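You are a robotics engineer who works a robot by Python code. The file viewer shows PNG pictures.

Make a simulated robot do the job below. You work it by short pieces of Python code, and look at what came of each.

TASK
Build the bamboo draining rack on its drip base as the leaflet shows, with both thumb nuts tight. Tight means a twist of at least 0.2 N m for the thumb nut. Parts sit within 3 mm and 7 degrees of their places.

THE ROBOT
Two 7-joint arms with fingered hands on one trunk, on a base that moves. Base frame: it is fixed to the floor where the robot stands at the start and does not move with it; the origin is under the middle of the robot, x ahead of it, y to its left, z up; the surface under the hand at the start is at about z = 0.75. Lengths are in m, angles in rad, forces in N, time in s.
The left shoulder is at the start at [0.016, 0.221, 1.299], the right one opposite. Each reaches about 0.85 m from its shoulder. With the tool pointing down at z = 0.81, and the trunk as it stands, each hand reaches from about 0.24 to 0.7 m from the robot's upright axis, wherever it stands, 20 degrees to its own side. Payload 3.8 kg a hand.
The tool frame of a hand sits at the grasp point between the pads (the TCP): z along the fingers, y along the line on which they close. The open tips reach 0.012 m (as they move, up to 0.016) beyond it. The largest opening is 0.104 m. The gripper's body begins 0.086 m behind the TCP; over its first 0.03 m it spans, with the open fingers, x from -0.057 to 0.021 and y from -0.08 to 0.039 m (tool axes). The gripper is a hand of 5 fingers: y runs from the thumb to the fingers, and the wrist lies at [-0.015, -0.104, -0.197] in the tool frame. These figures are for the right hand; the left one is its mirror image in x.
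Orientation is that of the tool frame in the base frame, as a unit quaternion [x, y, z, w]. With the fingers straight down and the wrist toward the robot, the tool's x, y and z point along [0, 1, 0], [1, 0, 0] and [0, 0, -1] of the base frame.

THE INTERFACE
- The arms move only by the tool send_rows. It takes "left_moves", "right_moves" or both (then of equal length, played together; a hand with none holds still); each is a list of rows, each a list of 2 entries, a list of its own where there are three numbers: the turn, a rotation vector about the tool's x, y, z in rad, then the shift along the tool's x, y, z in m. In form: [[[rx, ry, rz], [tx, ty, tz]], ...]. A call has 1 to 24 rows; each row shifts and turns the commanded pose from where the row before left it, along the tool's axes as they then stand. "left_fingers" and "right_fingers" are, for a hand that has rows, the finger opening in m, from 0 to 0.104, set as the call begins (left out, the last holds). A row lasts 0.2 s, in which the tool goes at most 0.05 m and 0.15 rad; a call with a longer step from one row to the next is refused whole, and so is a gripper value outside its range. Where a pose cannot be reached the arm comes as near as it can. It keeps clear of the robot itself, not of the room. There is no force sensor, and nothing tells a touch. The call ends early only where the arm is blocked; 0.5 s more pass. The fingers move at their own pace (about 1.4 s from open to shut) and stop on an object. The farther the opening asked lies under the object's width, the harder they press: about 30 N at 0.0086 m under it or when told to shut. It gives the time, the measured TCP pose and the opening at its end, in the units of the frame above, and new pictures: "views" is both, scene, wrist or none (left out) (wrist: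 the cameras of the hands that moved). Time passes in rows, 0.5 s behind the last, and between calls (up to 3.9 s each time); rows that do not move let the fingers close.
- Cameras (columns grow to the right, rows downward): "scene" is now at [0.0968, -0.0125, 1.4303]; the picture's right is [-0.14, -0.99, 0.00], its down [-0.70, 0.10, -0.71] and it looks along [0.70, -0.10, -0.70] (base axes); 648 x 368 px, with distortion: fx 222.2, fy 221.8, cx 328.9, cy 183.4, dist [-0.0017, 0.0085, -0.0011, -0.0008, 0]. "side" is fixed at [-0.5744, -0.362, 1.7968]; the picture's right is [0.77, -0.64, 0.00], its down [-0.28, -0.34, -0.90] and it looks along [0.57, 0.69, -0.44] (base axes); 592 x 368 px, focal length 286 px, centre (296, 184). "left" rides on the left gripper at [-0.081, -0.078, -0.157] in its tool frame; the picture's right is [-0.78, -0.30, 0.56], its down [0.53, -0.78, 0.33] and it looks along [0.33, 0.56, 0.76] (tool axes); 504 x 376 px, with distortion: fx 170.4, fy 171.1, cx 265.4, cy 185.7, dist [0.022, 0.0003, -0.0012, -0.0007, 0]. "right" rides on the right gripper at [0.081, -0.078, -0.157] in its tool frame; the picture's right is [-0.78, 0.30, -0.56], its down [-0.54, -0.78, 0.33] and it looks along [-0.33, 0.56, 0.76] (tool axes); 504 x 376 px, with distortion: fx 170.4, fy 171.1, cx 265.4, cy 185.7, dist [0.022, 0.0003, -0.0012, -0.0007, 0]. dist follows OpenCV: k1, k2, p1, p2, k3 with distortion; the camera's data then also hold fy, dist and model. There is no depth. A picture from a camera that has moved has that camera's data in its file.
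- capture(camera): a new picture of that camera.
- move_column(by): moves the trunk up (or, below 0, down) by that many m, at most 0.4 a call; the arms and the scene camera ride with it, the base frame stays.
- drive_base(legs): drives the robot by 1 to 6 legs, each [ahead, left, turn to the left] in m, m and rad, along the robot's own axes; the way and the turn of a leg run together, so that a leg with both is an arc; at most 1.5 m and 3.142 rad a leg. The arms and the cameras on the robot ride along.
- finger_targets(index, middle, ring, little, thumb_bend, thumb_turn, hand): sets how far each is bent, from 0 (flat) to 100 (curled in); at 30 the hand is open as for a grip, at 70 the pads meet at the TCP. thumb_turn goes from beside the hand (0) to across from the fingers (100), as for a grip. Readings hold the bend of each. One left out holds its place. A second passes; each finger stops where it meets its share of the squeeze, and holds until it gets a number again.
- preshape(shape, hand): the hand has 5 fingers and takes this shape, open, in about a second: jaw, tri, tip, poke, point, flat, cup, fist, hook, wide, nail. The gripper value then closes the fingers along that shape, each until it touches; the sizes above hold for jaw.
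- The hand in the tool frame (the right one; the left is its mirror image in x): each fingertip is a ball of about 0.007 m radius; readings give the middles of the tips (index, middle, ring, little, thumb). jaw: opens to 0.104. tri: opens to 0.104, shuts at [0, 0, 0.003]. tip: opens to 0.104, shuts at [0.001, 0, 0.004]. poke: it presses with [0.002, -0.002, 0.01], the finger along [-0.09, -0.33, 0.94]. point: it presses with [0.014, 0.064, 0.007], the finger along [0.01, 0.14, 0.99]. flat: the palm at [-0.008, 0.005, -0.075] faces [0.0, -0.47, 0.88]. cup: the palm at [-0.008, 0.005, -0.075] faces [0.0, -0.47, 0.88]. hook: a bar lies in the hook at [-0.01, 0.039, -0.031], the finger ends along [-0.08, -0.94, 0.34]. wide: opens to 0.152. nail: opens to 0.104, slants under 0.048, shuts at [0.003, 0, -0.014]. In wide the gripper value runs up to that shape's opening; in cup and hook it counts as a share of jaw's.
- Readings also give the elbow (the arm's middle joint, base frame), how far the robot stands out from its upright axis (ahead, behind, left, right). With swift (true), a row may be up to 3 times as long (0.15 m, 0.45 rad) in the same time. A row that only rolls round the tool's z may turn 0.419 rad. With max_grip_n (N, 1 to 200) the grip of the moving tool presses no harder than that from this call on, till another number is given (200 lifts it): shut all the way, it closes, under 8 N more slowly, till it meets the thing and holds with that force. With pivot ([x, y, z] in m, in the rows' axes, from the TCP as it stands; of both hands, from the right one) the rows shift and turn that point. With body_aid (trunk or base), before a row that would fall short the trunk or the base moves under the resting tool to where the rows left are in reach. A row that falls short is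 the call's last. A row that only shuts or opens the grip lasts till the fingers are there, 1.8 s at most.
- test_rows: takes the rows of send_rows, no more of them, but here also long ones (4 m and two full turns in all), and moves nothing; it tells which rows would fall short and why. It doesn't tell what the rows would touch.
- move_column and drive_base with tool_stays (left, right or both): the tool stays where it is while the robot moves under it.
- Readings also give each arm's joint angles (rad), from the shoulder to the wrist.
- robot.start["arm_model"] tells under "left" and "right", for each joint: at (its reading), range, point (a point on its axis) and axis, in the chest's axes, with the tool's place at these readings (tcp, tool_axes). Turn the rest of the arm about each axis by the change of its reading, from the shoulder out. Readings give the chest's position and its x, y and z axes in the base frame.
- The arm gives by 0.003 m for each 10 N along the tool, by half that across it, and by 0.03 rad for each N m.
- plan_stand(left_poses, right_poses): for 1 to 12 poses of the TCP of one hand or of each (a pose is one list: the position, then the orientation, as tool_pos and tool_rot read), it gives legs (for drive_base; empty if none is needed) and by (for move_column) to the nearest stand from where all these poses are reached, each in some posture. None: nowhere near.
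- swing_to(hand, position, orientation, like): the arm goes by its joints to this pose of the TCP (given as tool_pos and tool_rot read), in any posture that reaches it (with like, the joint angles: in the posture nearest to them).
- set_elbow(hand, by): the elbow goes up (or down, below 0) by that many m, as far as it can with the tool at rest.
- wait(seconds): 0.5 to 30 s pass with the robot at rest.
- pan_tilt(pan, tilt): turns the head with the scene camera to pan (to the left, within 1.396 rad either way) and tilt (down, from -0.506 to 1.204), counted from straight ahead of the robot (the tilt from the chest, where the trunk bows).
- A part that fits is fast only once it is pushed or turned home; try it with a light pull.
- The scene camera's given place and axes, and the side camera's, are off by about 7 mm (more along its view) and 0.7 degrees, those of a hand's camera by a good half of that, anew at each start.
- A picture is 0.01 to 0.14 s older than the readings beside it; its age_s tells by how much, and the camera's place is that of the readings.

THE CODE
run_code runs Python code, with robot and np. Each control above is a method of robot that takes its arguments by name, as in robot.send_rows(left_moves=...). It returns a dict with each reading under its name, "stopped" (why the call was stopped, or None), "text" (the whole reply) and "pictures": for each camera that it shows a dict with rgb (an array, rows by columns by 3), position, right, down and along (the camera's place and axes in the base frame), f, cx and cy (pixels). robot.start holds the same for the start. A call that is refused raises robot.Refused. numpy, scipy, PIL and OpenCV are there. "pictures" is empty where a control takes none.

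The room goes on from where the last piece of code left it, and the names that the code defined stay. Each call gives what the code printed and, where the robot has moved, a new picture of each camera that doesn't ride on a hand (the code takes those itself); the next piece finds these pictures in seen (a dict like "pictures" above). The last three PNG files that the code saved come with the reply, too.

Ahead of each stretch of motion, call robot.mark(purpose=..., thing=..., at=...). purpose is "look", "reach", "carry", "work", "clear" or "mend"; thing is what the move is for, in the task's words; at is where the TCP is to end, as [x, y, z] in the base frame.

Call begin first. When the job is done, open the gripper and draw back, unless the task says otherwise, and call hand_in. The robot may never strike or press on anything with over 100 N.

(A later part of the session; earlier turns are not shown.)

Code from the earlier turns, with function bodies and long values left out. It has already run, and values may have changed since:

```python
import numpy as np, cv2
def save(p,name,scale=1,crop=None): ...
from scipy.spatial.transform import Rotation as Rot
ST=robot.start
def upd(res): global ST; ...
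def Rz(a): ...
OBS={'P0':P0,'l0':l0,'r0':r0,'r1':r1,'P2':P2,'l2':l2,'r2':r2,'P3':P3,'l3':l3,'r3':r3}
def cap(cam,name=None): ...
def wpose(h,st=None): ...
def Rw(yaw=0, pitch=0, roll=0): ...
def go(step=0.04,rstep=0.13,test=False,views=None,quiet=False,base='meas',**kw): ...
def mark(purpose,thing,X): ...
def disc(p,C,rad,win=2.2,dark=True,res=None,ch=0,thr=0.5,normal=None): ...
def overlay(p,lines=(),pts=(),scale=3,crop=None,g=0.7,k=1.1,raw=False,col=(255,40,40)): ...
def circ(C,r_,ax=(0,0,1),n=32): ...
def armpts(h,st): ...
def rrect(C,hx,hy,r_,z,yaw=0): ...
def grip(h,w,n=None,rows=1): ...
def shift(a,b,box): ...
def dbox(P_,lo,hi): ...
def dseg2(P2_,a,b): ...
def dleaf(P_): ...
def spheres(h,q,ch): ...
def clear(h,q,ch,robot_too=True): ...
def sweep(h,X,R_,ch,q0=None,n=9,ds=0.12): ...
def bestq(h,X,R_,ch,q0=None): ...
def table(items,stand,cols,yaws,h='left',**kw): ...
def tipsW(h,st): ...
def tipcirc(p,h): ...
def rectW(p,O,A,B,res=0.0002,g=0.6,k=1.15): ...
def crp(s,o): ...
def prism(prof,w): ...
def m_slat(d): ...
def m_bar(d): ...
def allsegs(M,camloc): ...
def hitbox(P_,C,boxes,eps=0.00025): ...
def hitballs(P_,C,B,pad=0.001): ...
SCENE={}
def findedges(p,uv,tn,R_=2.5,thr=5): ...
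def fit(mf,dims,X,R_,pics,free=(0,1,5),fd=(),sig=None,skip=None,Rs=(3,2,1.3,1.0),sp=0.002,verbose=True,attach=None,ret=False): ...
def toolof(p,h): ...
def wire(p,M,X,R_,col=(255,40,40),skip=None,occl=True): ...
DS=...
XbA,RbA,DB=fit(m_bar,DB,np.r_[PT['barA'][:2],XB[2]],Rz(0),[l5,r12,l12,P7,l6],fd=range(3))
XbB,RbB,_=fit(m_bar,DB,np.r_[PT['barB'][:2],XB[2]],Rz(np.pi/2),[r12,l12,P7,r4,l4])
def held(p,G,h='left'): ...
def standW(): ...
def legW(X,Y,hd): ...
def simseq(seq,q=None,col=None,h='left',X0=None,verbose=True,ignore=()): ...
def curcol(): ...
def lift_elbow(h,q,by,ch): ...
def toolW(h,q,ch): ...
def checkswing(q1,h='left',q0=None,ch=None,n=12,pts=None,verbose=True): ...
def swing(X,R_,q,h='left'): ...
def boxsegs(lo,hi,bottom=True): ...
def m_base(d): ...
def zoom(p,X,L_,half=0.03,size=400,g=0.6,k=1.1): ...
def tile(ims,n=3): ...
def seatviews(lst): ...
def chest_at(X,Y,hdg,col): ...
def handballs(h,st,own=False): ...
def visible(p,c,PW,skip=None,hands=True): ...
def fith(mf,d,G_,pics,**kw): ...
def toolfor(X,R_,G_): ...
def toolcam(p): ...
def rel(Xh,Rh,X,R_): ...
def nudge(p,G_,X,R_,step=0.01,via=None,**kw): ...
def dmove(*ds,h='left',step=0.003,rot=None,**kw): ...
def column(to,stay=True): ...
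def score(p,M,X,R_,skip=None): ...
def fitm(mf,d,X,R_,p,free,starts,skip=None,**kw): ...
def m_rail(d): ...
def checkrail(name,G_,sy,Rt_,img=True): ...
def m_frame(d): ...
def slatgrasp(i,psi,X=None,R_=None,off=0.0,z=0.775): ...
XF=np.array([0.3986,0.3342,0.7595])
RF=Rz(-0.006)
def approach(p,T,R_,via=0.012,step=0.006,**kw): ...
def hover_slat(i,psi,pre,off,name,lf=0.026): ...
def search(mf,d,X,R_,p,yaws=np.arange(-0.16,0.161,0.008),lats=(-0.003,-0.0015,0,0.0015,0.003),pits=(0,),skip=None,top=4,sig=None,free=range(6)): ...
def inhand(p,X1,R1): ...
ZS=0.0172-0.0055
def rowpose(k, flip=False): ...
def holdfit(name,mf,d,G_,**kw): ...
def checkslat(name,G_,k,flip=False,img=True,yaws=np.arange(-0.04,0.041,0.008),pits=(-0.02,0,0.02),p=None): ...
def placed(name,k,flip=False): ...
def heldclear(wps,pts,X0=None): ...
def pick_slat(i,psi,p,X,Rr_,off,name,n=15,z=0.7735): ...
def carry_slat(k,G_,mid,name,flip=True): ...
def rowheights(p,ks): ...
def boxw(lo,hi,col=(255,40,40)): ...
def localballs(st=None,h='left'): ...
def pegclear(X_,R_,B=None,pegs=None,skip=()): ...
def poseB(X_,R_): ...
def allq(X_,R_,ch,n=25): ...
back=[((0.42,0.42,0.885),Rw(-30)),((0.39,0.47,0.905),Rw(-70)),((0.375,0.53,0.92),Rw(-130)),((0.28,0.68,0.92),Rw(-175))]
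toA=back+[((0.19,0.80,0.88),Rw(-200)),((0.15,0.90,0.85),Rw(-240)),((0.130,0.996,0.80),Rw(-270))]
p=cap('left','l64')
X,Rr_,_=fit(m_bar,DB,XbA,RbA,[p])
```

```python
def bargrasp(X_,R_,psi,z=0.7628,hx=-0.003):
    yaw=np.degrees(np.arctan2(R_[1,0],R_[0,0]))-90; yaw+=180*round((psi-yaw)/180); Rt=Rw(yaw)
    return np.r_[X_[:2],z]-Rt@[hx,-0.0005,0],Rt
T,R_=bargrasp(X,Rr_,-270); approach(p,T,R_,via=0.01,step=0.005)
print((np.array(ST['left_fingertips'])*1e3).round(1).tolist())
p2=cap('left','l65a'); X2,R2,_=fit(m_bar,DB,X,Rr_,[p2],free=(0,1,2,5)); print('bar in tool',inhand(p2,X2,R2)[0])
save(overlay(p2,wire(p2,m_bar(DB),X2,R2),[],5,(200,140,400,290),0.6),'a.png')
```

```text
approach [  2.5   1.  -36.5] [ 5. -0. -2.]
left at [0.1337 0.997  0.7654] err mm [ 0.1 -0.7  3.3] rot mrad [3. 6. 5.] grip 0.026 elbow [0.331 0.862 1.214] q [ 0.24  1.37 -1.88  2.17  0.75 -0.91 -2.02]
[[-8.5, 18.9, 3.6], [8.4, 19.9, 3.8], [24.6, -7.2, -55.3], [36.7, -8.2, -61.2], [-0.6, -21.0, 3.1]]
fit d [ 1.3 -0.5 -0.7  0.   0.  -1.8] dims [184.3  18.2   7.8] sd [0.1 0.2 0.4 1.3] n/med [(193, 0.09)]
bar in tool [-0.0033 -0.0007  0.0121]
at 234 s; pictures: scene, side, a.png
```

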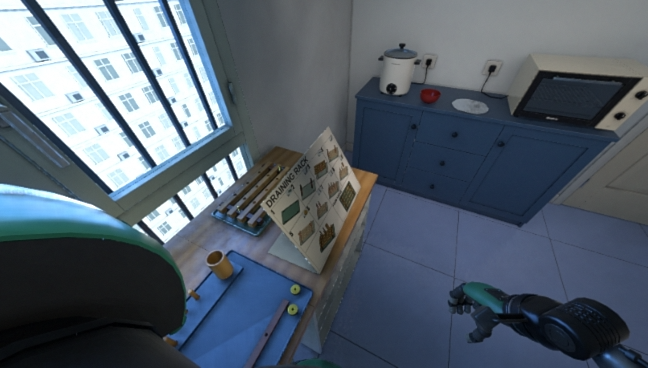

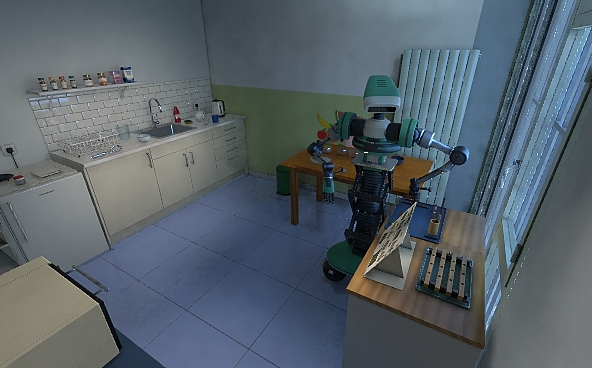

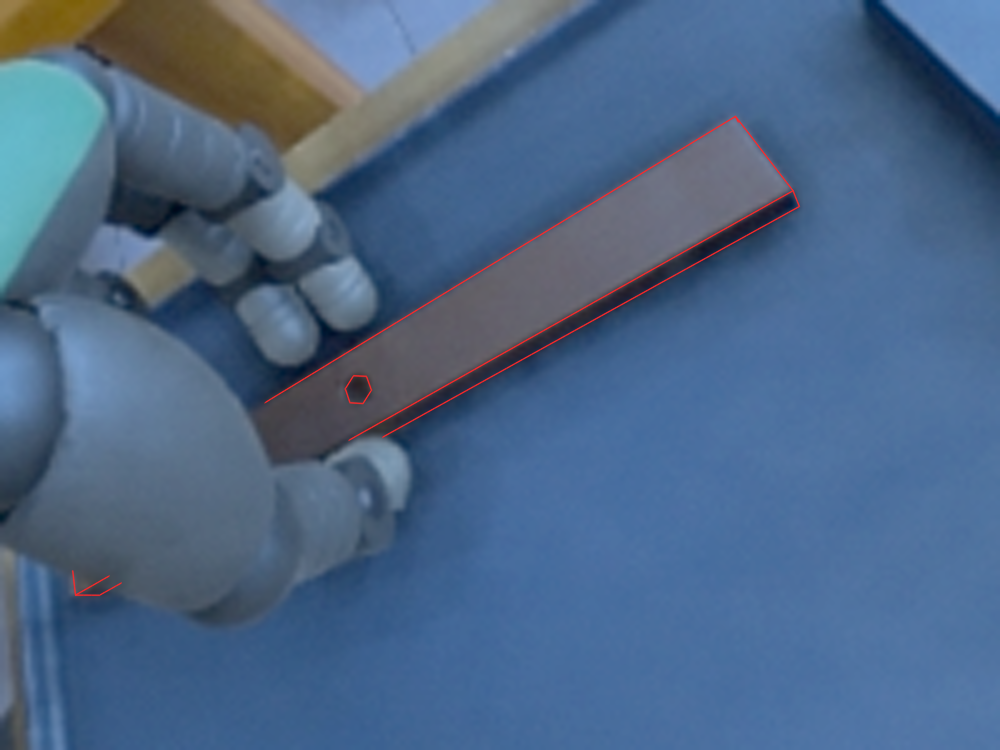

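```python
dmove((0,0,-0.0025)); print((np.array(ST['left_fingertips'])*1e3).round(1).tolist())
grip('left',0.0,10)
p3=cap('left','l65'); X1,R1,_=fit(m_bar,DB,X2,R2,[p3],free=(0,1,2,5)); GB=inhand(p3,X1,R1); print('G',GB[0])
save(overlay(p3,wire(p3,m_bar(DB),X1,R1),[],5,(200,140,400,290),0.6),'a.png')
```

```text
left at [0.1319 0.9974 0.7672] err mm [-1.7 -0.3  7.6] rot mrad [-2. -1. -1.] grip 0.024 elbow [0.328 0.856 1.211] q [ 0.31  1.37 -1.95  2.17  0.74 -0.9  -2.  ]
[[-9.2, 18.7, 4.4], [8.4, 19.9, 3.8], [24.6, -7.2, -55.3], [36.7, -8.2, -61.2], [-1.7, -20.0, 3.4]]
left grip 0.0105 bend [66.0, 66.0, 95.0, 96.0, 65.0, 100.0] tips [[-8.9, 11.6, 3.7], [9.3, 11.4, 3.9], [24.6, -7.2, -55.3], [36.7, -8.2, -61.2], [-1.5, -17.7, 4.5]]
fit d [  0.2  -1.5   1.7   0.    0.  -17.4] dims [184.3  18.2   7.8] sd [0.1 0.3 0.6 2.9] n/med [(97, 0.25)]
G [-0.004   0.001   0.0122]
at 235 s; pictures: scene, side, a.png
```

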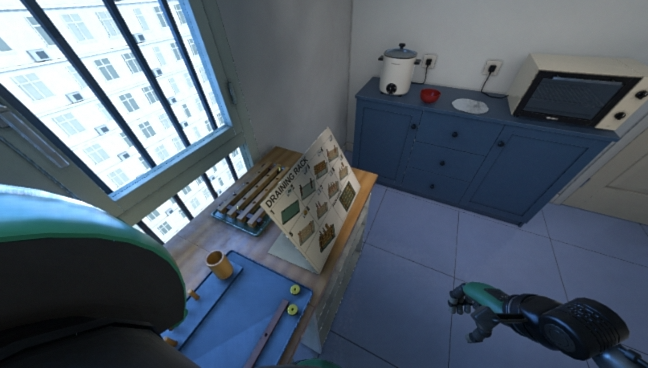

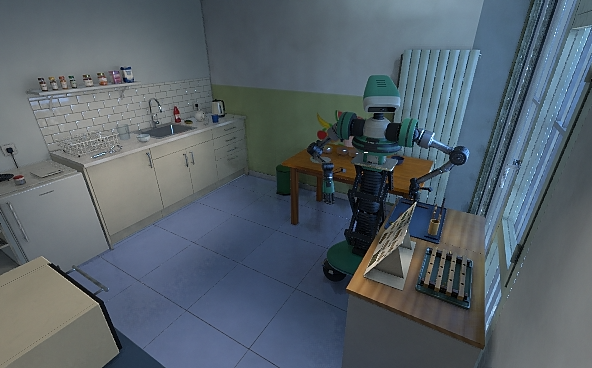

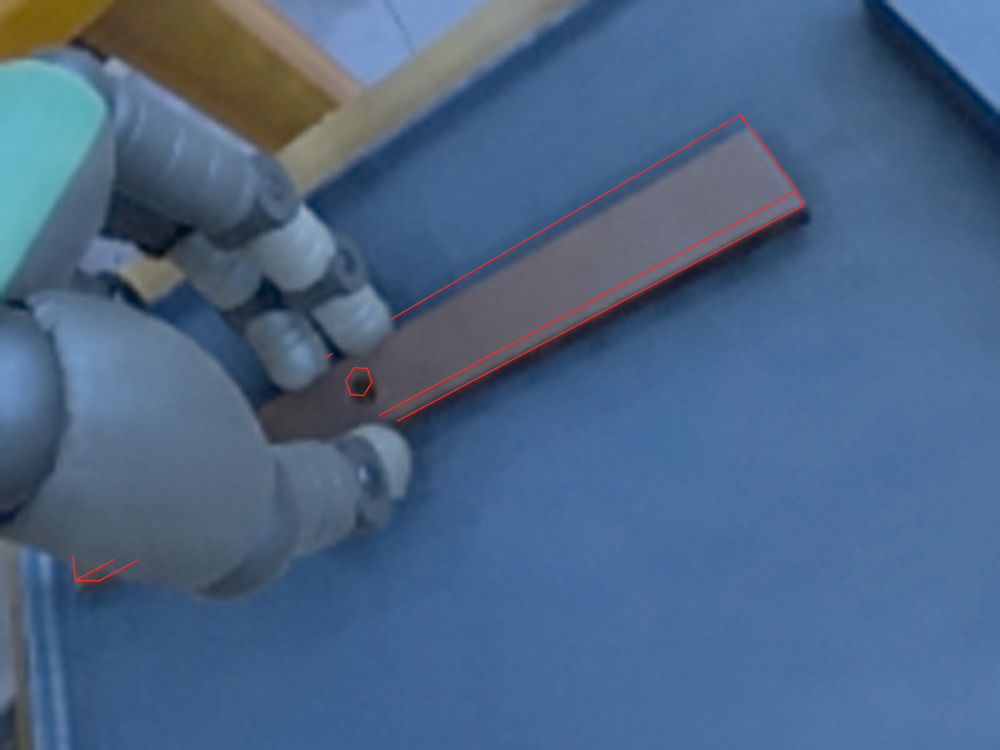

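```python
mark('carry','clamp bar',(0.3986,0.464,0.807))
dmove((0,0,0.006),(0,0,0.014),step=0.005); print((np.array(ST['left_fingertips'])*1e3).round(1).tolist())
GB=(np.array([-0.004,-0.002,0.012]),GB[1])
p3,GB=holdfit('l66',m_bar,DB,GB,yaws=np.arange(-0.1,0.101,0.01),pits=(-0.1,-0.05,0,0.05,0.1))
save(overlay(p3,wire(p3,m_bar(DB),*held(p3,GB),skip='held'),[],5,(200,140,400,290),0.6),'a.png')
```

```text
left at [0.1324 0.9968 0.7807] err mm [-1.1 -0.9  1.1] rot mrad [ 9.  4. -0.] grip 0.0123 elbow [0.338 0.861 1.224] q [ 0.31  1.41 -1.94  2.23  0.74 -0.92 -2.01]
[[-8.9, 11.6, 3.7], [9.0, 12.2, 3.0], [25.7, -5.9, -64.2], [36.6, -6.2, -69.4], [0.2, -17.1, 3.2]]
search [0.02, 0.1, 0.002] scores [21.1, 20.0, 19.8, 18.9]
in hand [-5.7  5.2 18.7] change [369. 184.   8.] tilt [-184.  368.]
at 237 s; pictures: scene, side, a.png
```

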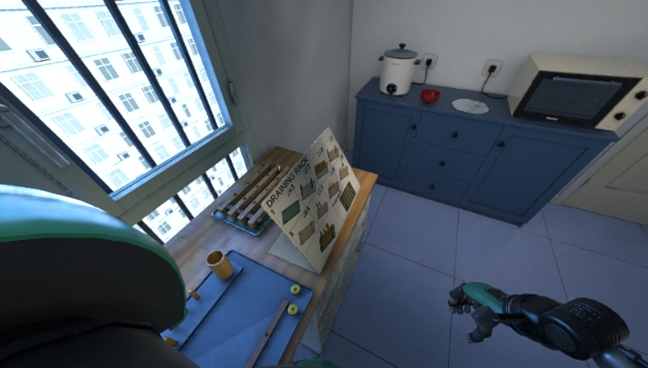

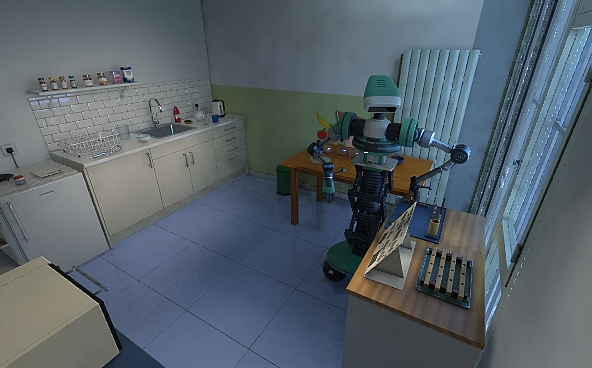

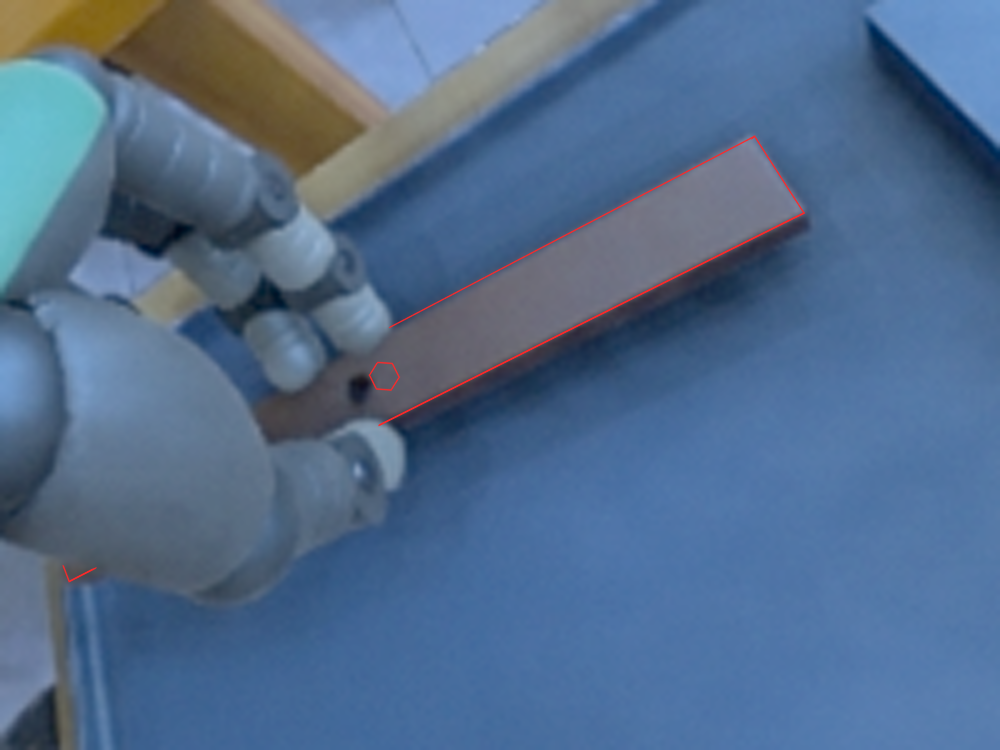

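```python
def barfit(p,G_,verbose=True,tilt=0.012,zs=0.001):
    X_,R_=held(p,G_); p.pop('occ',None); best=[]
    d=disc(p,X_+R_@[0,0,DB[2]],0.0034,win=3.0,ch=0)
    if d is not None and np.linalg.norm(d[1])<0.006: X_=X_+d[1]
    X1,R1=search(m_bar,DB,X_,R_,p,yaws=np.arange(-0.08,0.081,0.008),lats=(0,),pits=(0,),skip='held',sig=[.001,.001,zs,tilt,tilt,.03])
    d=disc(p,X1+R1@[0,0,DB[2]],0.0034,win=2.6,ch=0)
    G2=inhand(p,X1,R1); p['occ']=[(m_bar(DB),X1,R1)]
    if verbose: print('bar in hand',(G2[0]*1e3).round(1),'change',(Rot.from_matrix(G_[1].T@G2[1]).as_rotvec()*1e3).round(0),'tilt',(R1[2,:2]*1e3).round(0),'hole resid',None if d is None else ((d[1]*1e3).round(1),round(d[2],2)))
    return G2
G0=(np.array([-0.004,-0.002,0.012]),inhand(p2,X2,R2)[1])
for n in('l65','l66'):
    GB=barfit(OBS[n],G0)
save(overlay(p3,wire(p3,m_bar(DB),*held(p3,GB),skip='held'),[],5,(200,140,400,290),0.6),'a.png')
```

```text
search [-0.024, 0.0, 0.0] scores [21.1, 21.0, 21.0, 21.0]
bar in hand [-3.9 -1.8 12.3] change [ -8.   3. -24.] tilt [  0. -18.] hole resid (array([0.1, 0.3, 0. ]), np.float32(0.84))
search [-0.048, 0.0, 0.0] scores [19.9, 19.9, 19.9, 19.8]
bar in hand [-3.2 -2.2 11. ] change [-74.   3. -47.] tilt [ -5. -75.] hole resid (array([0.7, 0.1, 0. ]), np.float32(0.88))
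at 237 s; pictures: a.png
```

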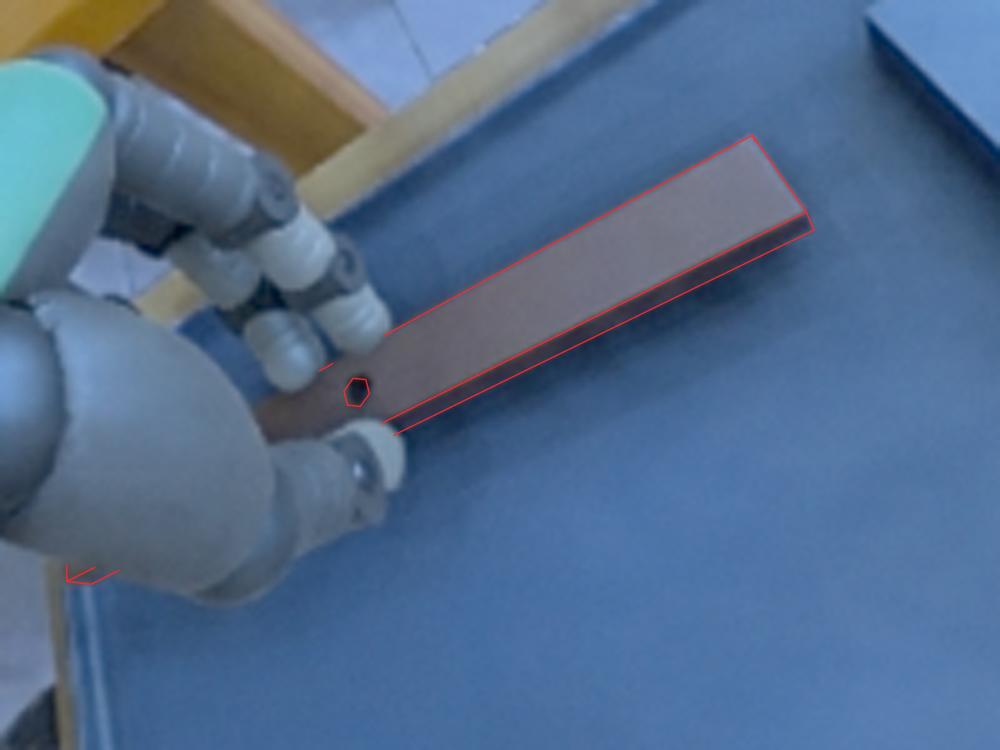

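```python
STUD={'L':XF+RF@[0,0.13,0],'R':XF+RF@[0,-0.13,0]}; print(STUD)
ZSL=0.7951
BRP=GB[0]+np.array([[x,y,z] for x in np.linspace(-.092,.092,9) for y in(-.009,.009) for z in(-0.004,0.008)])@GB[1].T
X0,R0_=wpose('left')
Tx,Tr=toolfor(np.r_[STUD['L'][:2],0.835],RF@Rz(np.pi),GB); print(Tx,np.degrees(np.arctan2(Tr[1,1],Tr[0,1])),Tr[:,2])
Tr0=Rw(-90)
wp=[(X0+[0,0,0.035],R0_,0.02),((0.15,0.90,0.86),Rw(-240)),((0.19,0.80,0.895),Rw(-200)),((0.28,0.68,0.915),Rw(-175)),((0.375,0.53,0.90),Rw(-130)),(Tx+[0,0,0.015],Tr),(Tx,Tr)]
simseq(wp+[(Tx-[0,0,0.04],Tr)]); print(heldclear(wp[1:],BRP,wp[0][:2]))
simseq(wp+[-0.08,(Tx-[0,0,0.04],Tr)])
```

```text
{'L': array([0.3994, 0.4642, 0.7595]), 'R': array([0.3978, 0.2042, 0.7595])}
[0.4027 0.463  0.8461] -87.35939188012433 [ 0.0013 -0.077  -0.997 ]
  [0.132 0.997 0.816] err 0.0000 clear 0.078 palm-table q [ 0.32  1.52 -1.95  2.35  0.72 -0.96 -2.02] elbow [0.341 0.87  1.255]
  [0.15 0.9  0.86] err 0.0000 clear 0.099 palm-self q [ 0.51  1.81 -1.76  2.38  1.43 -0.86 -2.21] elbow [0.342 0.896 1.334]
  [0.19  0.8   0.895] err 0.0000 clear 0.120 palm-self q [ 0.7   1.97 -1.68  2.21  2.12 -0.84 -2.23] elbow [0.331 0.929 1.364]
  [0.28  0.68  0.915] err 0.0000 clear 0.102 wrist-handle q [ 0.83  1.86 -1.57  1.81  2.42 -0.98 -2.08] elbow [0.34  0.911 1.336]
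  [0.375 0.53  0.9  ] err 0.0000 clear 0.064 wrist-handle q [ 0.89  1.57 -1.5   1.33  2.58 -0.76 -1.57] elbow [0.343 0.849 1.282]
  [0.403 0.463 0.861] err 0.0002 clear 0.072 wrist-handle q [ 0.96  1.46 -1.66  1.33  2.28 -0.17 -0.68] elbow [0.338 0.824 1.261]
  [0.403 0.463 0.846] err 0.0001 clear 0.107 cam-leaflet q [ 0.88  1.42 -1.61  1.28  2.41 -0.15 -0.81] elbow [0.336 0.818 1.252]
  [0.403 0.463 0.806] err 0.0002 clear 0.086 palm-table q [ 0.65  1.31 -1.39  1.14  2.65 -0.16 -1.1 ] elbow [0.326 0.808 1.219]
(0.026, 'cup')
  [0.132 0.997 0.816] err 0.0000 clear 0.078 palm-table q [ 0.32  1.52 -1.95  2.35  0.72 -0.96 -2.02] elbow [0.341 0.87  1.255]
  [0.15 0.9  0.86] err 0.0000 clear 0.099 palm-self q [ 0.51  1.81 -1.76  2.38  1.43 -0.86 -2.21] elbow [0.342 0.896 1.334]
  [0.19  0.8   0.895] err 0.0000 clear 0.120 palm-self q [ 0.7   1.97 -1.68  2.21  2.12 -0.84 -2.23] elbow [0.331 0.929 1.364]
  [0.28  0.68  0.915] err 0.0000 clear 0.102 wrist-handle q [ 0.83  1.86 -1.57  1.81  2.42 -0.98 -2.08] elbow [0.34  0.911 1.336]
  [0.375 0.53  0.9  ] err 0.0000 clear 0.064 wrist-handle q [ 0.89  1.57 -1.5   1.33  2.58 -0.76 -1.57] elbow [0.343 0.849 1.282]
  [0.403 0.463 0.861] err 0.0002 clear 0.072 wrist-handle q [ 0.96  1.46 -1.66  1.33  2.28 -0.17 -0.68] elbow [0.338 0.824 1.261]
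  [0.403 0.463 0.846] err 0.0001 clear 0.107 cam-leaflet q [ 0.88  1.42 -1.61  1.28  2.41 -0.15 -0.81] elbow [0.336 0.818 1.252]
  -0.08 err 0.0002 clear 0.108 cam-leaflet q [ 1.12  1.65 -1.62  1.54  1.88 -0.28 -0.3 ] elbow [0.345 0.852 1.213]
  [0.403 0.463 0.806] err 0.0001 clear 0.086 palm-table q [ 1.09  1.57 -1.69  1.45  2.07 -0.19 -0.48] elbow [0.343 0.833 1.198]
at 237 s; pictures: none, as the robot has not moved
```

```python
assert go(test=True,left=wp)
go(left=wp)
p=cap('left','l67'); GB=barfit(p,GB)
def m_rack(d):
    M=m_frame([0.26]); S_=[M['segs']]; bx=list(M['boxes']); Ms=m_slat(DS)
    for k in(1,2,3,4):
        o=np.array([(2.5-k)*0.048,0,ZS]); Rr=Rz(np.pi/2); S_.append(Ms['segs']@Rr.T+o)
        for a,b in Ms['boxes']:
            a,b=Rr@a+o,Rr@b+o; bx.append((np.minimum(a,b),np.maximum(a,b)))
    return dict(segs=np.vstack(S_),boxes=bx,cyl=[])
for k in('frame','row1','row2','row3','row4'): SCENE.pop(k,None)
SCENE['rack']=(m_rack([0]),XF,RF)
Xf,Rf,_=fit(m_rack,[0.],XF,RF,[p],free=range(6),skip='rack',sig=[.003,.003,.002,.008,.008,.008])
Xh,Rh=held(p,GB); print('hole-stud',(Rf.T@(Xh-Xf)-[0,0.13,0])*1e3,(Rot.from_matrix(Rh@(Rf@Rz(np.pi)).T).as_rotvec()*1e3).round(0))
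def studw(Xf,Rf,s,r_=0.003,h0=0.0292,h1=0.0565): 
    c=Xf+Rf@[0,s*0.13,0]; return [(circ(c+[0,0,h0],r_),(0,255,255)),(circ(c+[0,0,h1],r_),(0,255,255))]
save(overlay(p,wire(p,m_bar(DB),Xh,Rh,skip='held')+wire(p,m_rack([0]),Xf,Rf,(0,255,0),skip='rack')+studw(Xf,Rf,1)+studw(Xf,Rf,-1),[],4,(170,90,470,340),0.6),'a.png')
```

```text
TEST 31 rows: ['every row is in reach']
left at [0.399  0.4616 0.8461] err mm [-3.7 -1.5  0. ] rot mrad [ 0. -6.  2.] grip 0.0115 elbow [0.333 0.82  1.251] q [ 0.84  1.42 -1.56  1.29  2.31 -0.15 -0.72]
search [0.032, 0.0, 0.0] scores [16.5, 16.5, 16.5, 16.5]
bar in hand [-3.1 -1.3 12.1] change [ 4. -2. 31.] tilt [-2.  5.] hole resid (array([-0.1, -0.2,  0. ]), np.float32(0.85))
fit d [-0.3  1.9 -0.2  0.5  0.2 -0. ] dims [0.] sd [0.  0.1 0.1 0.7 1.1 0.3] n/med [(2116, 0.13)]
hole-stud [-1.1252 -1.6057 74.5806] [-6. -3. 32.]
at 244 s; pictures: scene, side, a.png
```

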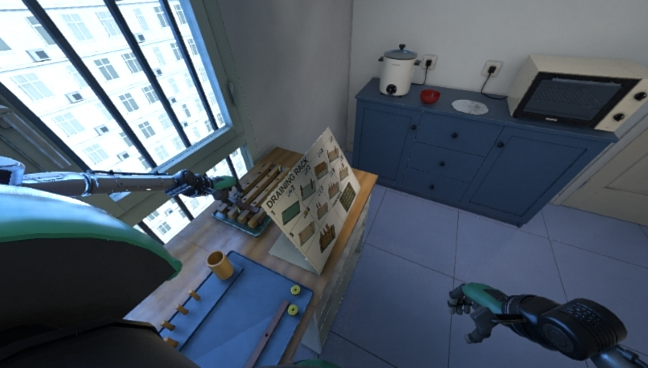

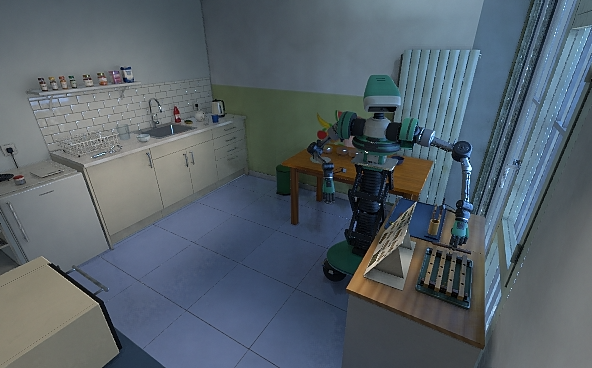

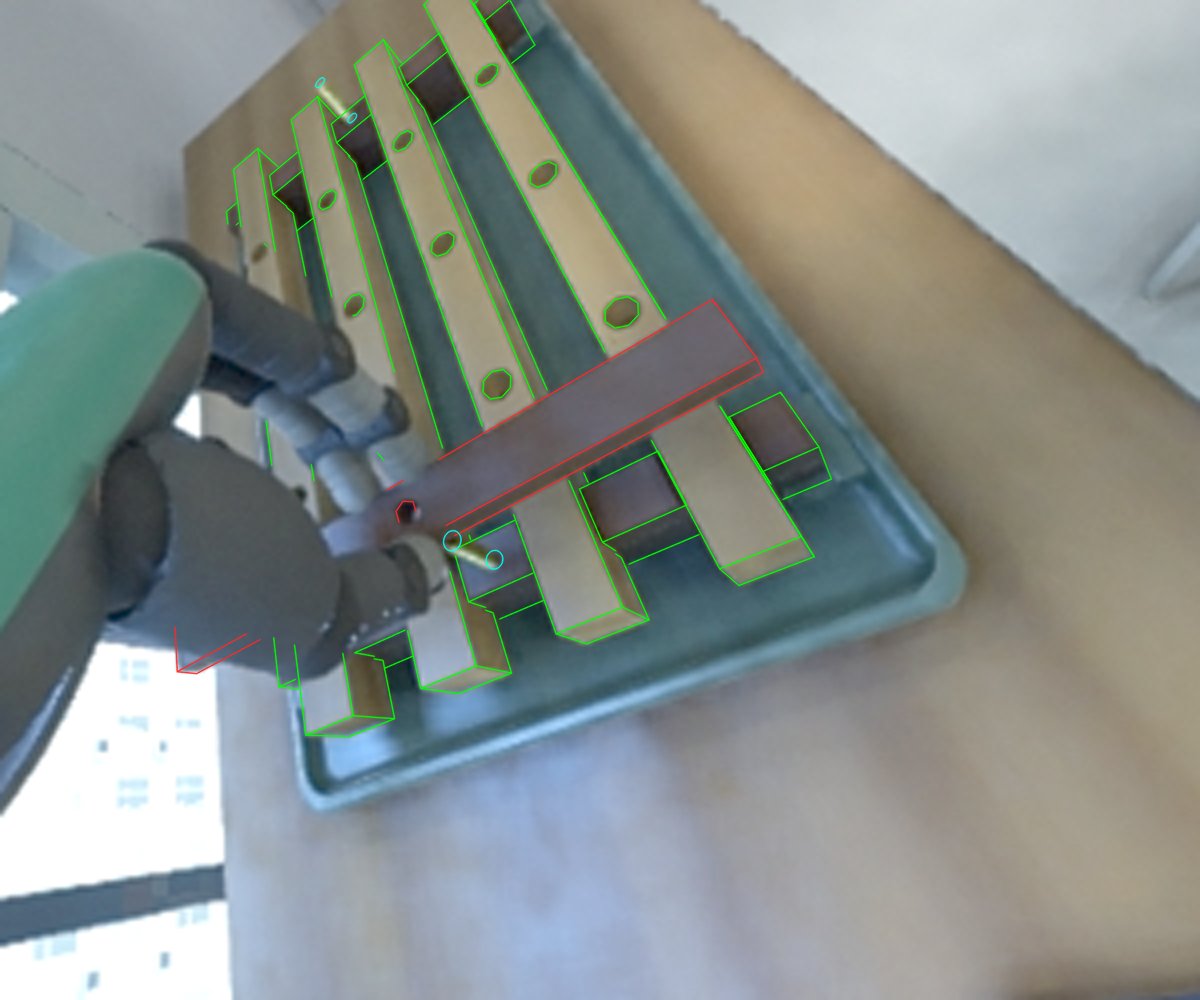

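```python
def rackfit(p,verbose=True):
    X1,R1,_=fit(m_rack,[0.],XF,RF,[p],free=(0,1,2,5),skip='rack',sig=[.003,.003,.002,.008,.008,.008],verbose=False,Rs=(4,3))
    X1,R1,_=fit(m_rack,[0.],X1,R1,[p],free=range(6),skip='rack',sig=[.003,.003,.002,.008,.008,.008],verbose=verbose); return X1,R1
def checkbar(name,G_,s,img=True,**kw):
    p=cap('left',name); G_=barfit(p,G_,**kw); Xf,Rf=rackfit(p); Xh,Rh=held(p,G_)
    Rt_=Rf@Rz(np.pi) if (Rh[:,0]@Rf[:,0])<0 else Rf; Xt_=Xf+Rf@[0,s*0.13,ZS+DS[2]]
    print('bar off seat mm',(Rf.T@(Xh-Xt_)*1e3).round(1),'rot',(Rot.from_matrix(Rh@Rt_.T).as_rotvec()*1e3).round(0))
    if img:
        L_=wire(p,m_bar(DB),Xh,Rh,skip='held')+studw(Xf,Rf,s)
        save(np.vstack([np.hstack([zoom(p,Xh,L,0.03,450),zoom(p,Xh+Rh@[0,0,0]-0.04*toolof(p,'left')[1][:,0],L,0.09,450)]) for L in(L_,[])]),'a.png')
    return p,G_,Xt_,Rt_
ims=[]
for n,s in(('l67',1),('l67',-1),('l53',1),('l55',-1),('l63',-1),('l63',1)):
    pp=OBS[n]; Xf_,Rf_,_=fit(m_frame,[0.26],XF,RF,[pp],free=(0,1,2,5),skip='rack',verbose=False) if n<'l63' else (*rackfit(pp,False),0)
    ims.append(zoom(pp,Xf_+Rf_@[0,s*0.13,0.043],studw(Xf_,Rf_,s),0.02,400))
save(tile(ims),'b.png')
Xt_=Xf+Rf@[0,0.13,ZS+DS[2]]
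nudge(p,GB,Xt_+[0,0,0.0245],Rf@Rz(np.pi),0.008)
p,GB,Xt_,Rt_=checkbar('l68',GB,1)
```

```text
nudge [  1.2   1.4 -14.5] [  6.   3. -32.]
left at [0.4025 0.4618 0.8336] err mm [ 2.3 -1.2  2. ] rot mrad [ 2.  2. -0.] grip 0.0109 elbow [0.332 0.817 1.24 ] q [ 0.71  1.38 -1.42  1.23  2.48 -0.19 -0.94]
search [-0.024, 0.0, 0.0] scores [16.1, 16.1, 16.1, 15.7]
bar in hand [-2.5 -1.6 12.4] change [ -0.  -1. -28.] tilt [ 4. -3.] hole resid (array([-0.2, -0.1,  0. ]), np.float32(0.95))
fit d [ 0.  -0.1 -0.1 -1.   0.4  0. ] dims [0.] sd [0.  0.1 0.1 0.6 1.1 0.3] n/med [(1937, 0.13)]
bar off seat mm [ 0.8  0.8 24.7] rot [  4.   3. -27.]
at 245 s; pictures: scene, side, b.png, a.png
```

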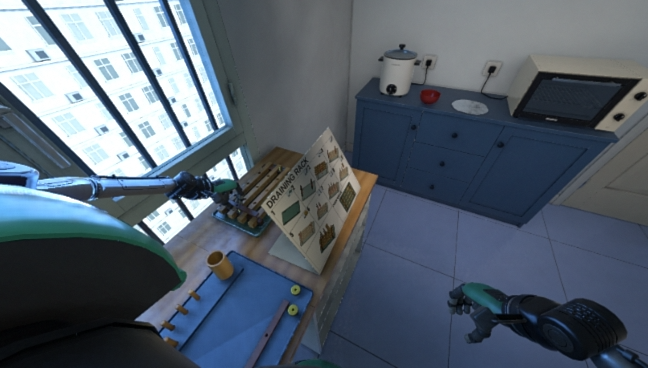

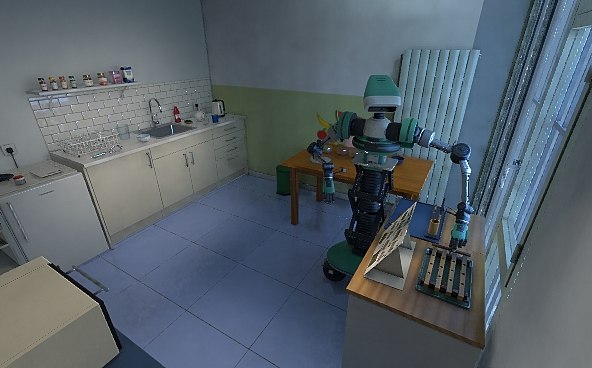

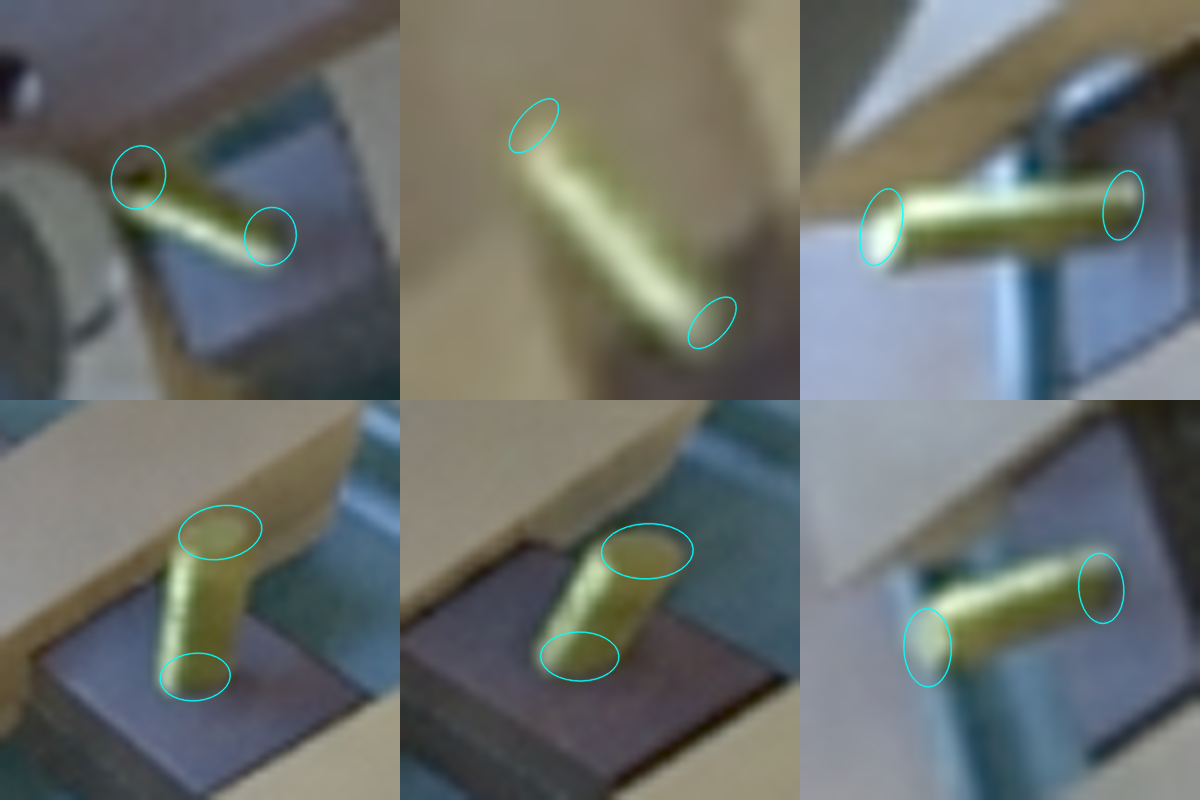

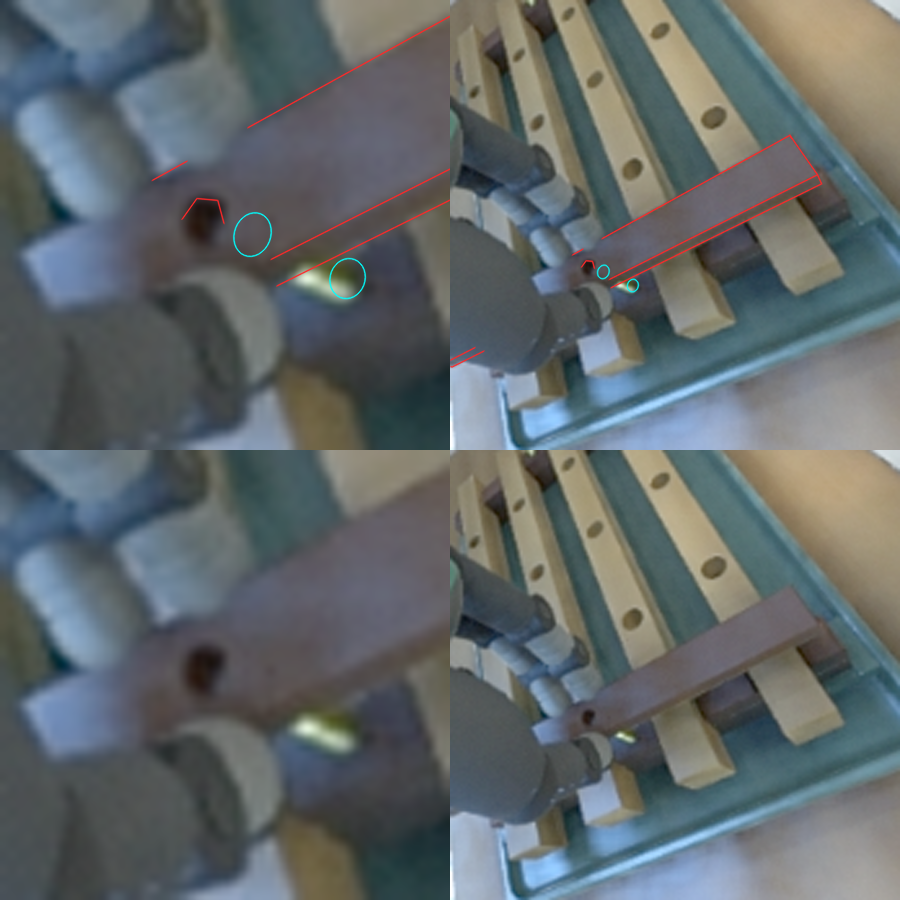

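```python
nudge(p,GB,Xt_+[0.0005,0,0.0165],Rt_,0.0025,via=0.0065)
p,GB,Xt_,Rt_=checkbar('l69',GB,1,zs=0.002)
```

```text
nudge [-0.3 -0.7 -8.1] [-4. -3. 27.]
left at [0.4008 0.4629 0.8227] err mm [-1.3  1.7 -2.8] rot mrad [-3. -1. -5.] grip 0.0109 elbow [0.33  0.815 1.233] q [ 0.68  1.36 -1.41  1.21  2.5  -0.16 -0.94]
search [-0.0, 0.0, 0.0] scores [17.1, 17.1, 17.1, 17.1]
bar in hand [-2.5 -1.7 12.1] change [ 0.  2. -1.] tilt [-1.  3.] hole resid (array([-0.2, -0. ,  0. ]), np.float32(1.05))
fit d [-0.1  0.1  0.1  1.3  1.9  0.2] dims [0.] sd [0.  0.1 0.1 0.6 1.  0.3] n/med [(2101, 0.14)]
bar off seat mm [ 0.2 -0.2 16.4] rot [-4. -2. -6.]
at 246 s; pictures: scene, side, a.png
```

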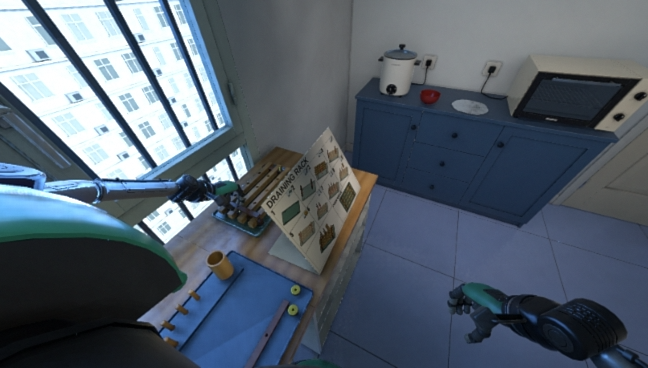

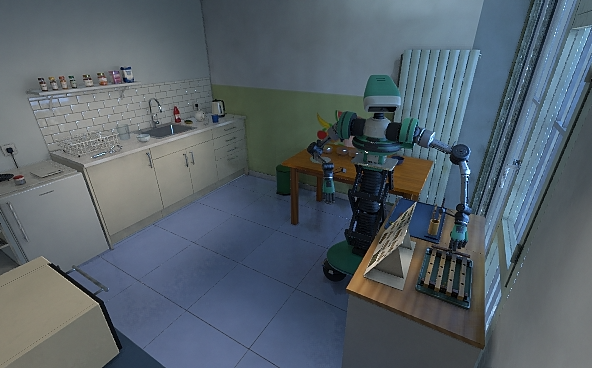

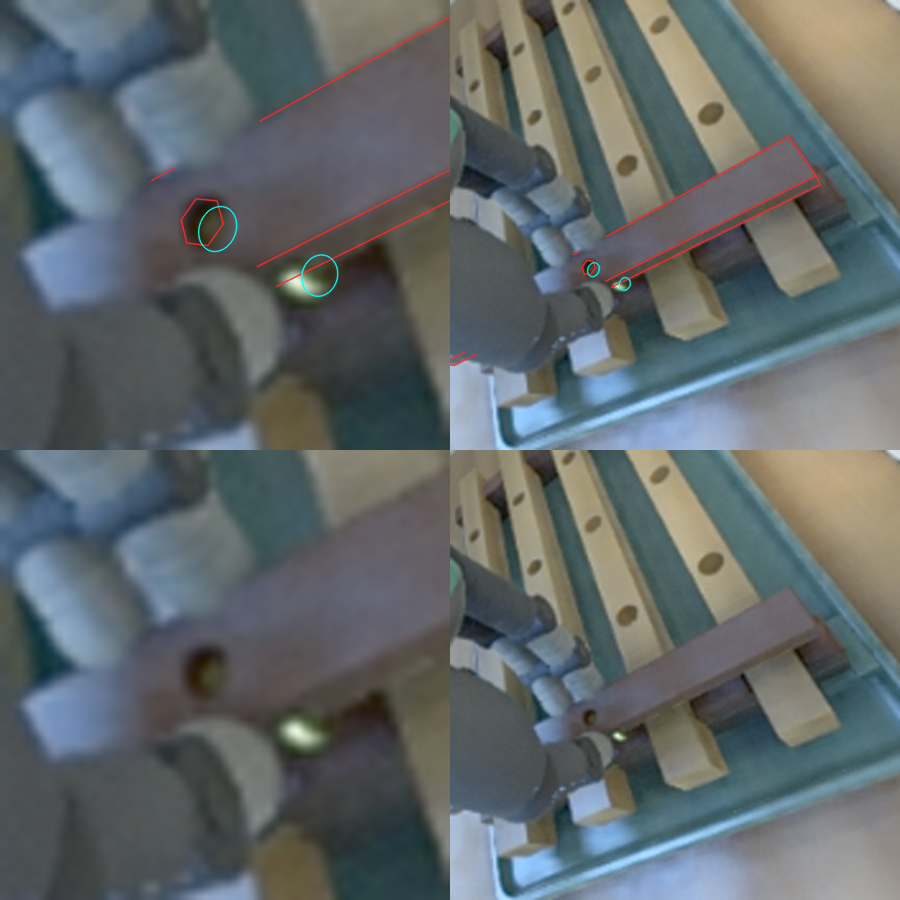

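```python
dmove((0,0,-0.0172,0,0,0.005),step=0.004)
p,GB,Xt_,Rt_=checkbar('l70',GB,1,zs=0.002)
```

```text
left at [0.4032 0.4637 0.8089] err mm [1.1 2.5 0.6] rot mrad [-1.  2.  3.] grip 0.0106 elbow [0.324 0.815 1.219] q [ 0.55  1.31 -1.26  1.16  2.47 -0.17 -0.96]
search [0.08, 0.0, 0.0] scores [9.4, 9.4, 9.4, 9.1]
bar in hand [ 1.1 -4.7 11.4] change [ -0. -48.  36.] tilt [47.  5.] hole resid (array([0. , 0.8, 0. ]), np.float32(0.98))
fit d [-0.1  0.   0.1 -0.   1.  -0.1] dims [0.] sd [0.  0.1 0.1 0.6 1.  0.3] n/med [(2050, 0.14)]
bar off seat mm [4.4 3.1 1.1] rot [-5. 46. 39.]
at 247 s; pictures: scene, side, a.png
```

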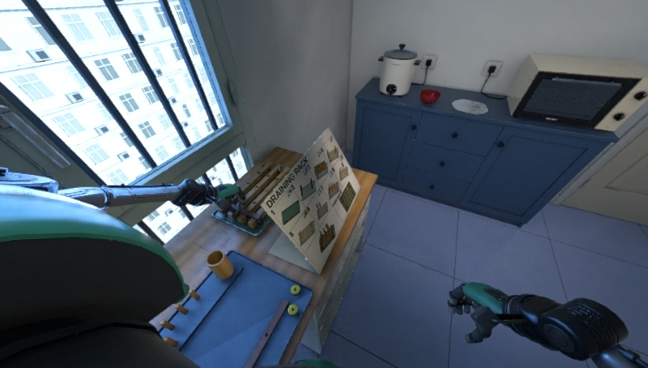

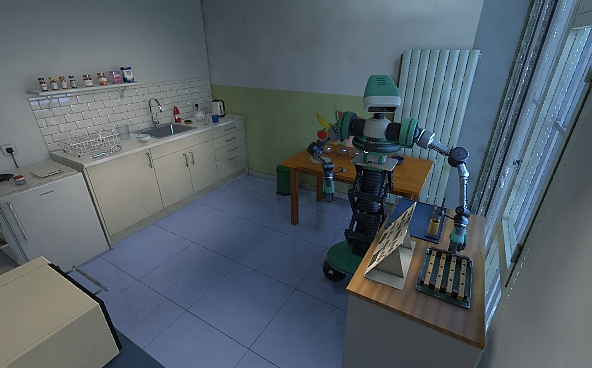

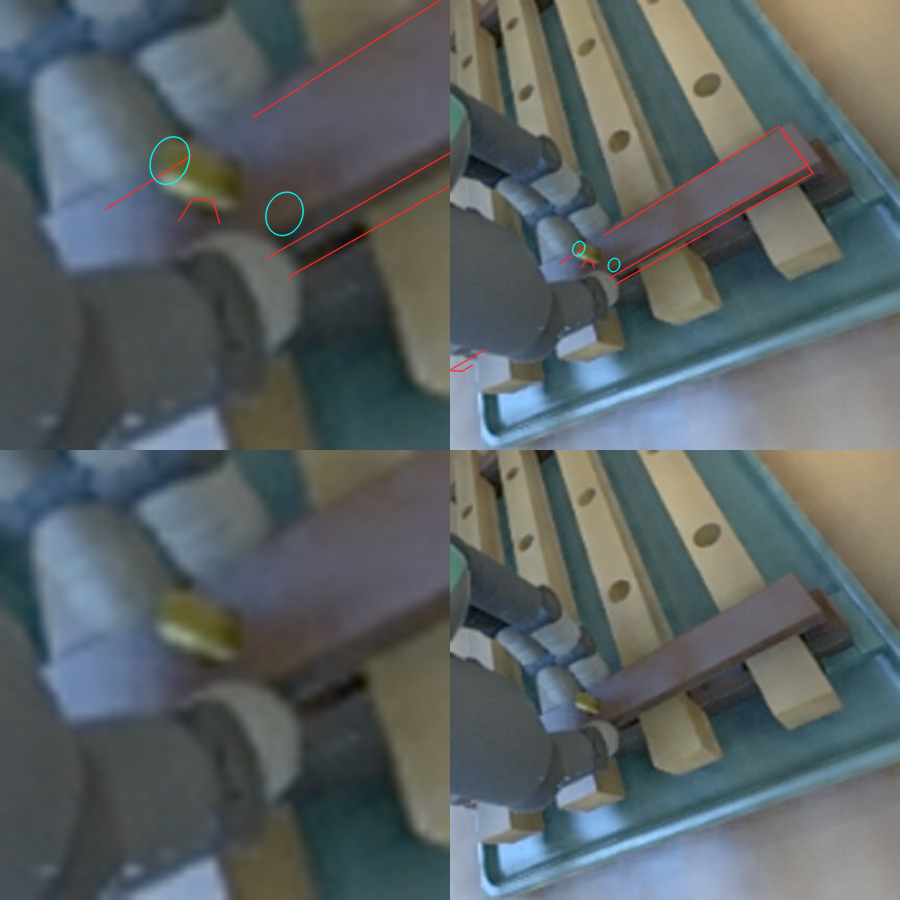

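```python
def seatbar(p,s,Xf=None,Rf=None):
    if Xf is None: Xf,Rf=rackfit(p,False)
    Xt_=Xf+Rf@[0,s*0.13,ZS+DS[2]]; p.pop('occ',None)
    X1,R1=search(m_bar,DB,Xt_,Rf,p,yaws=np.arange(-0.2,0.201,0.01),lats=(0,),skip='bar'+str(s),sig=[.001,.001,.001,.004,.004,.03])
    print('bar',s,'off seat mm',(Rf.T@(X1-Xt_)*1e3).round(1),'rot',(Rot.from_matrix(R1@Rf.T).as_rotvec()*1e3).round(0)); return X1,R1
X1,R1=seatbar(p,1)
save(overlay(p,wire(p,m_bar(DB),X1,R1),[],5,(220,140,420,290),0.6),'a.png')
```

```text
search [0.03, 0.0, 0.0] scores [18.8, 18.8, 18.8, 18.8]
bar 1 off seat mm [ 0.3 -0.4  0.9] rot [-0.  1. 16.]
at 247 s; pictures: a.png
```

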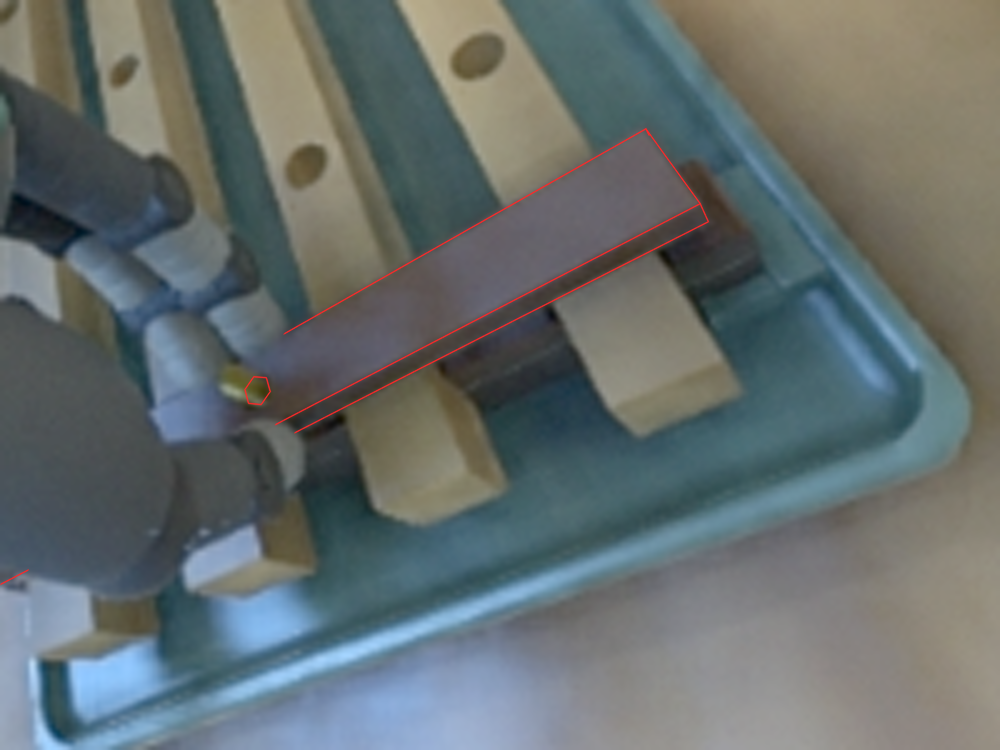

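```python
mark('clear','clamp bar',(0.40,0.47,0.85))
grip('left',0.025)
X0,R0_=wpose('left')
go(left=[(X0+[0,0,0.022],R0_,0.012),(X0+[-0.005,0.02,0.05],Rw(-100))])
p=cap('left','l71'); X1,R1=seatbar(p,1); SCENE['bar1']=(m_bar(DB),X1,R1)
save(overlay(p,wire(p,m_bar(DB),X1,R1,skip='bar1'),[],4,(170,90,470,340),0.6),'a.png')
T,R_=bargrasp(XbB,RbB,-180); print(T)
toB=[((0.375,0.53,0.89),Rw(-130)),((0.28,0.66,0.905),Rw(-170)),((0.13,0.735,0.85),Rw(-180)),(T+[0,0,0.035],R_)]
simseq(toB+[(T,R_)]); go(test=True,left=toB+[(T,R_)])
```

```text
left grip 0.027 bend [60.0, 58.0, 96.0, 97.0, 59.0, 100.0] tips [[-8.6, 19.1, 3.7], [9.0, 22.9, 4.2], [24.9, -5.6, -55.8], [35.7, -9.1, -61.4], [-0.1, -21.3, 3.2]]
left at [0.398  0.4823 0.8578] err mm [ 1.7 -0.4  1.7] rot mrad [ 0. -4. -1.] grip 0.0257 elbow [0.334 0.829 1.254] q [ 0.63  1.46 -1.28  1.27  2.38 -0.39 -1.  ]
search [0.03, 0.0, 0.0] scores [19.4, 19.4, 19.3, 19.3]
bar 1 off seat mm [0.5 1.5 3.8] rot [ 1. -1. 20.]
[0.0812 0.7357 0.7628]
  [0.375 0.53  0.89 ] err 0.0000 clear 0.072 wrist-handle q [ 0.58  1.55 -1.21  1.3   2.59 -0.75 -1.59] elbow [0.343 0.846 1.277]
  [0.28  0.66  0.905] err 0.0000 clear 0.070 wrist-handle q [ 0.52  1.82 -1.31  1.77  2.56 -0.89 -2.09] elbow [0.341 0.886 1.341]
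  [0.13  0.735 0.85 ] err 0.0001 clear 0.100 palm-leaflet q [ 0.34  1.73 -1.37  2.16  2.18 -0.49 -1.89] elbow [0.344 0.872 1.318]
  [0.081 0.736 0.798] err 0.0001 clear 0.078 palm-table q [ 0.29  1.5  -1.37  2.08  1.85 -0.4  -1.6 ] elbow [0.341 0.854 1.253]
  [0.081 0.736 0.763] err 0.0000 clear 0.043 palm-table q [ 0.27  1.4  -1.38  1.96  1.88 -0.38 -1.67] elbow [0.334 0.848 1.225]
TEST 19 rows: ['every row is in reach']
at 250 s; pictures: scene, side, a.png
```

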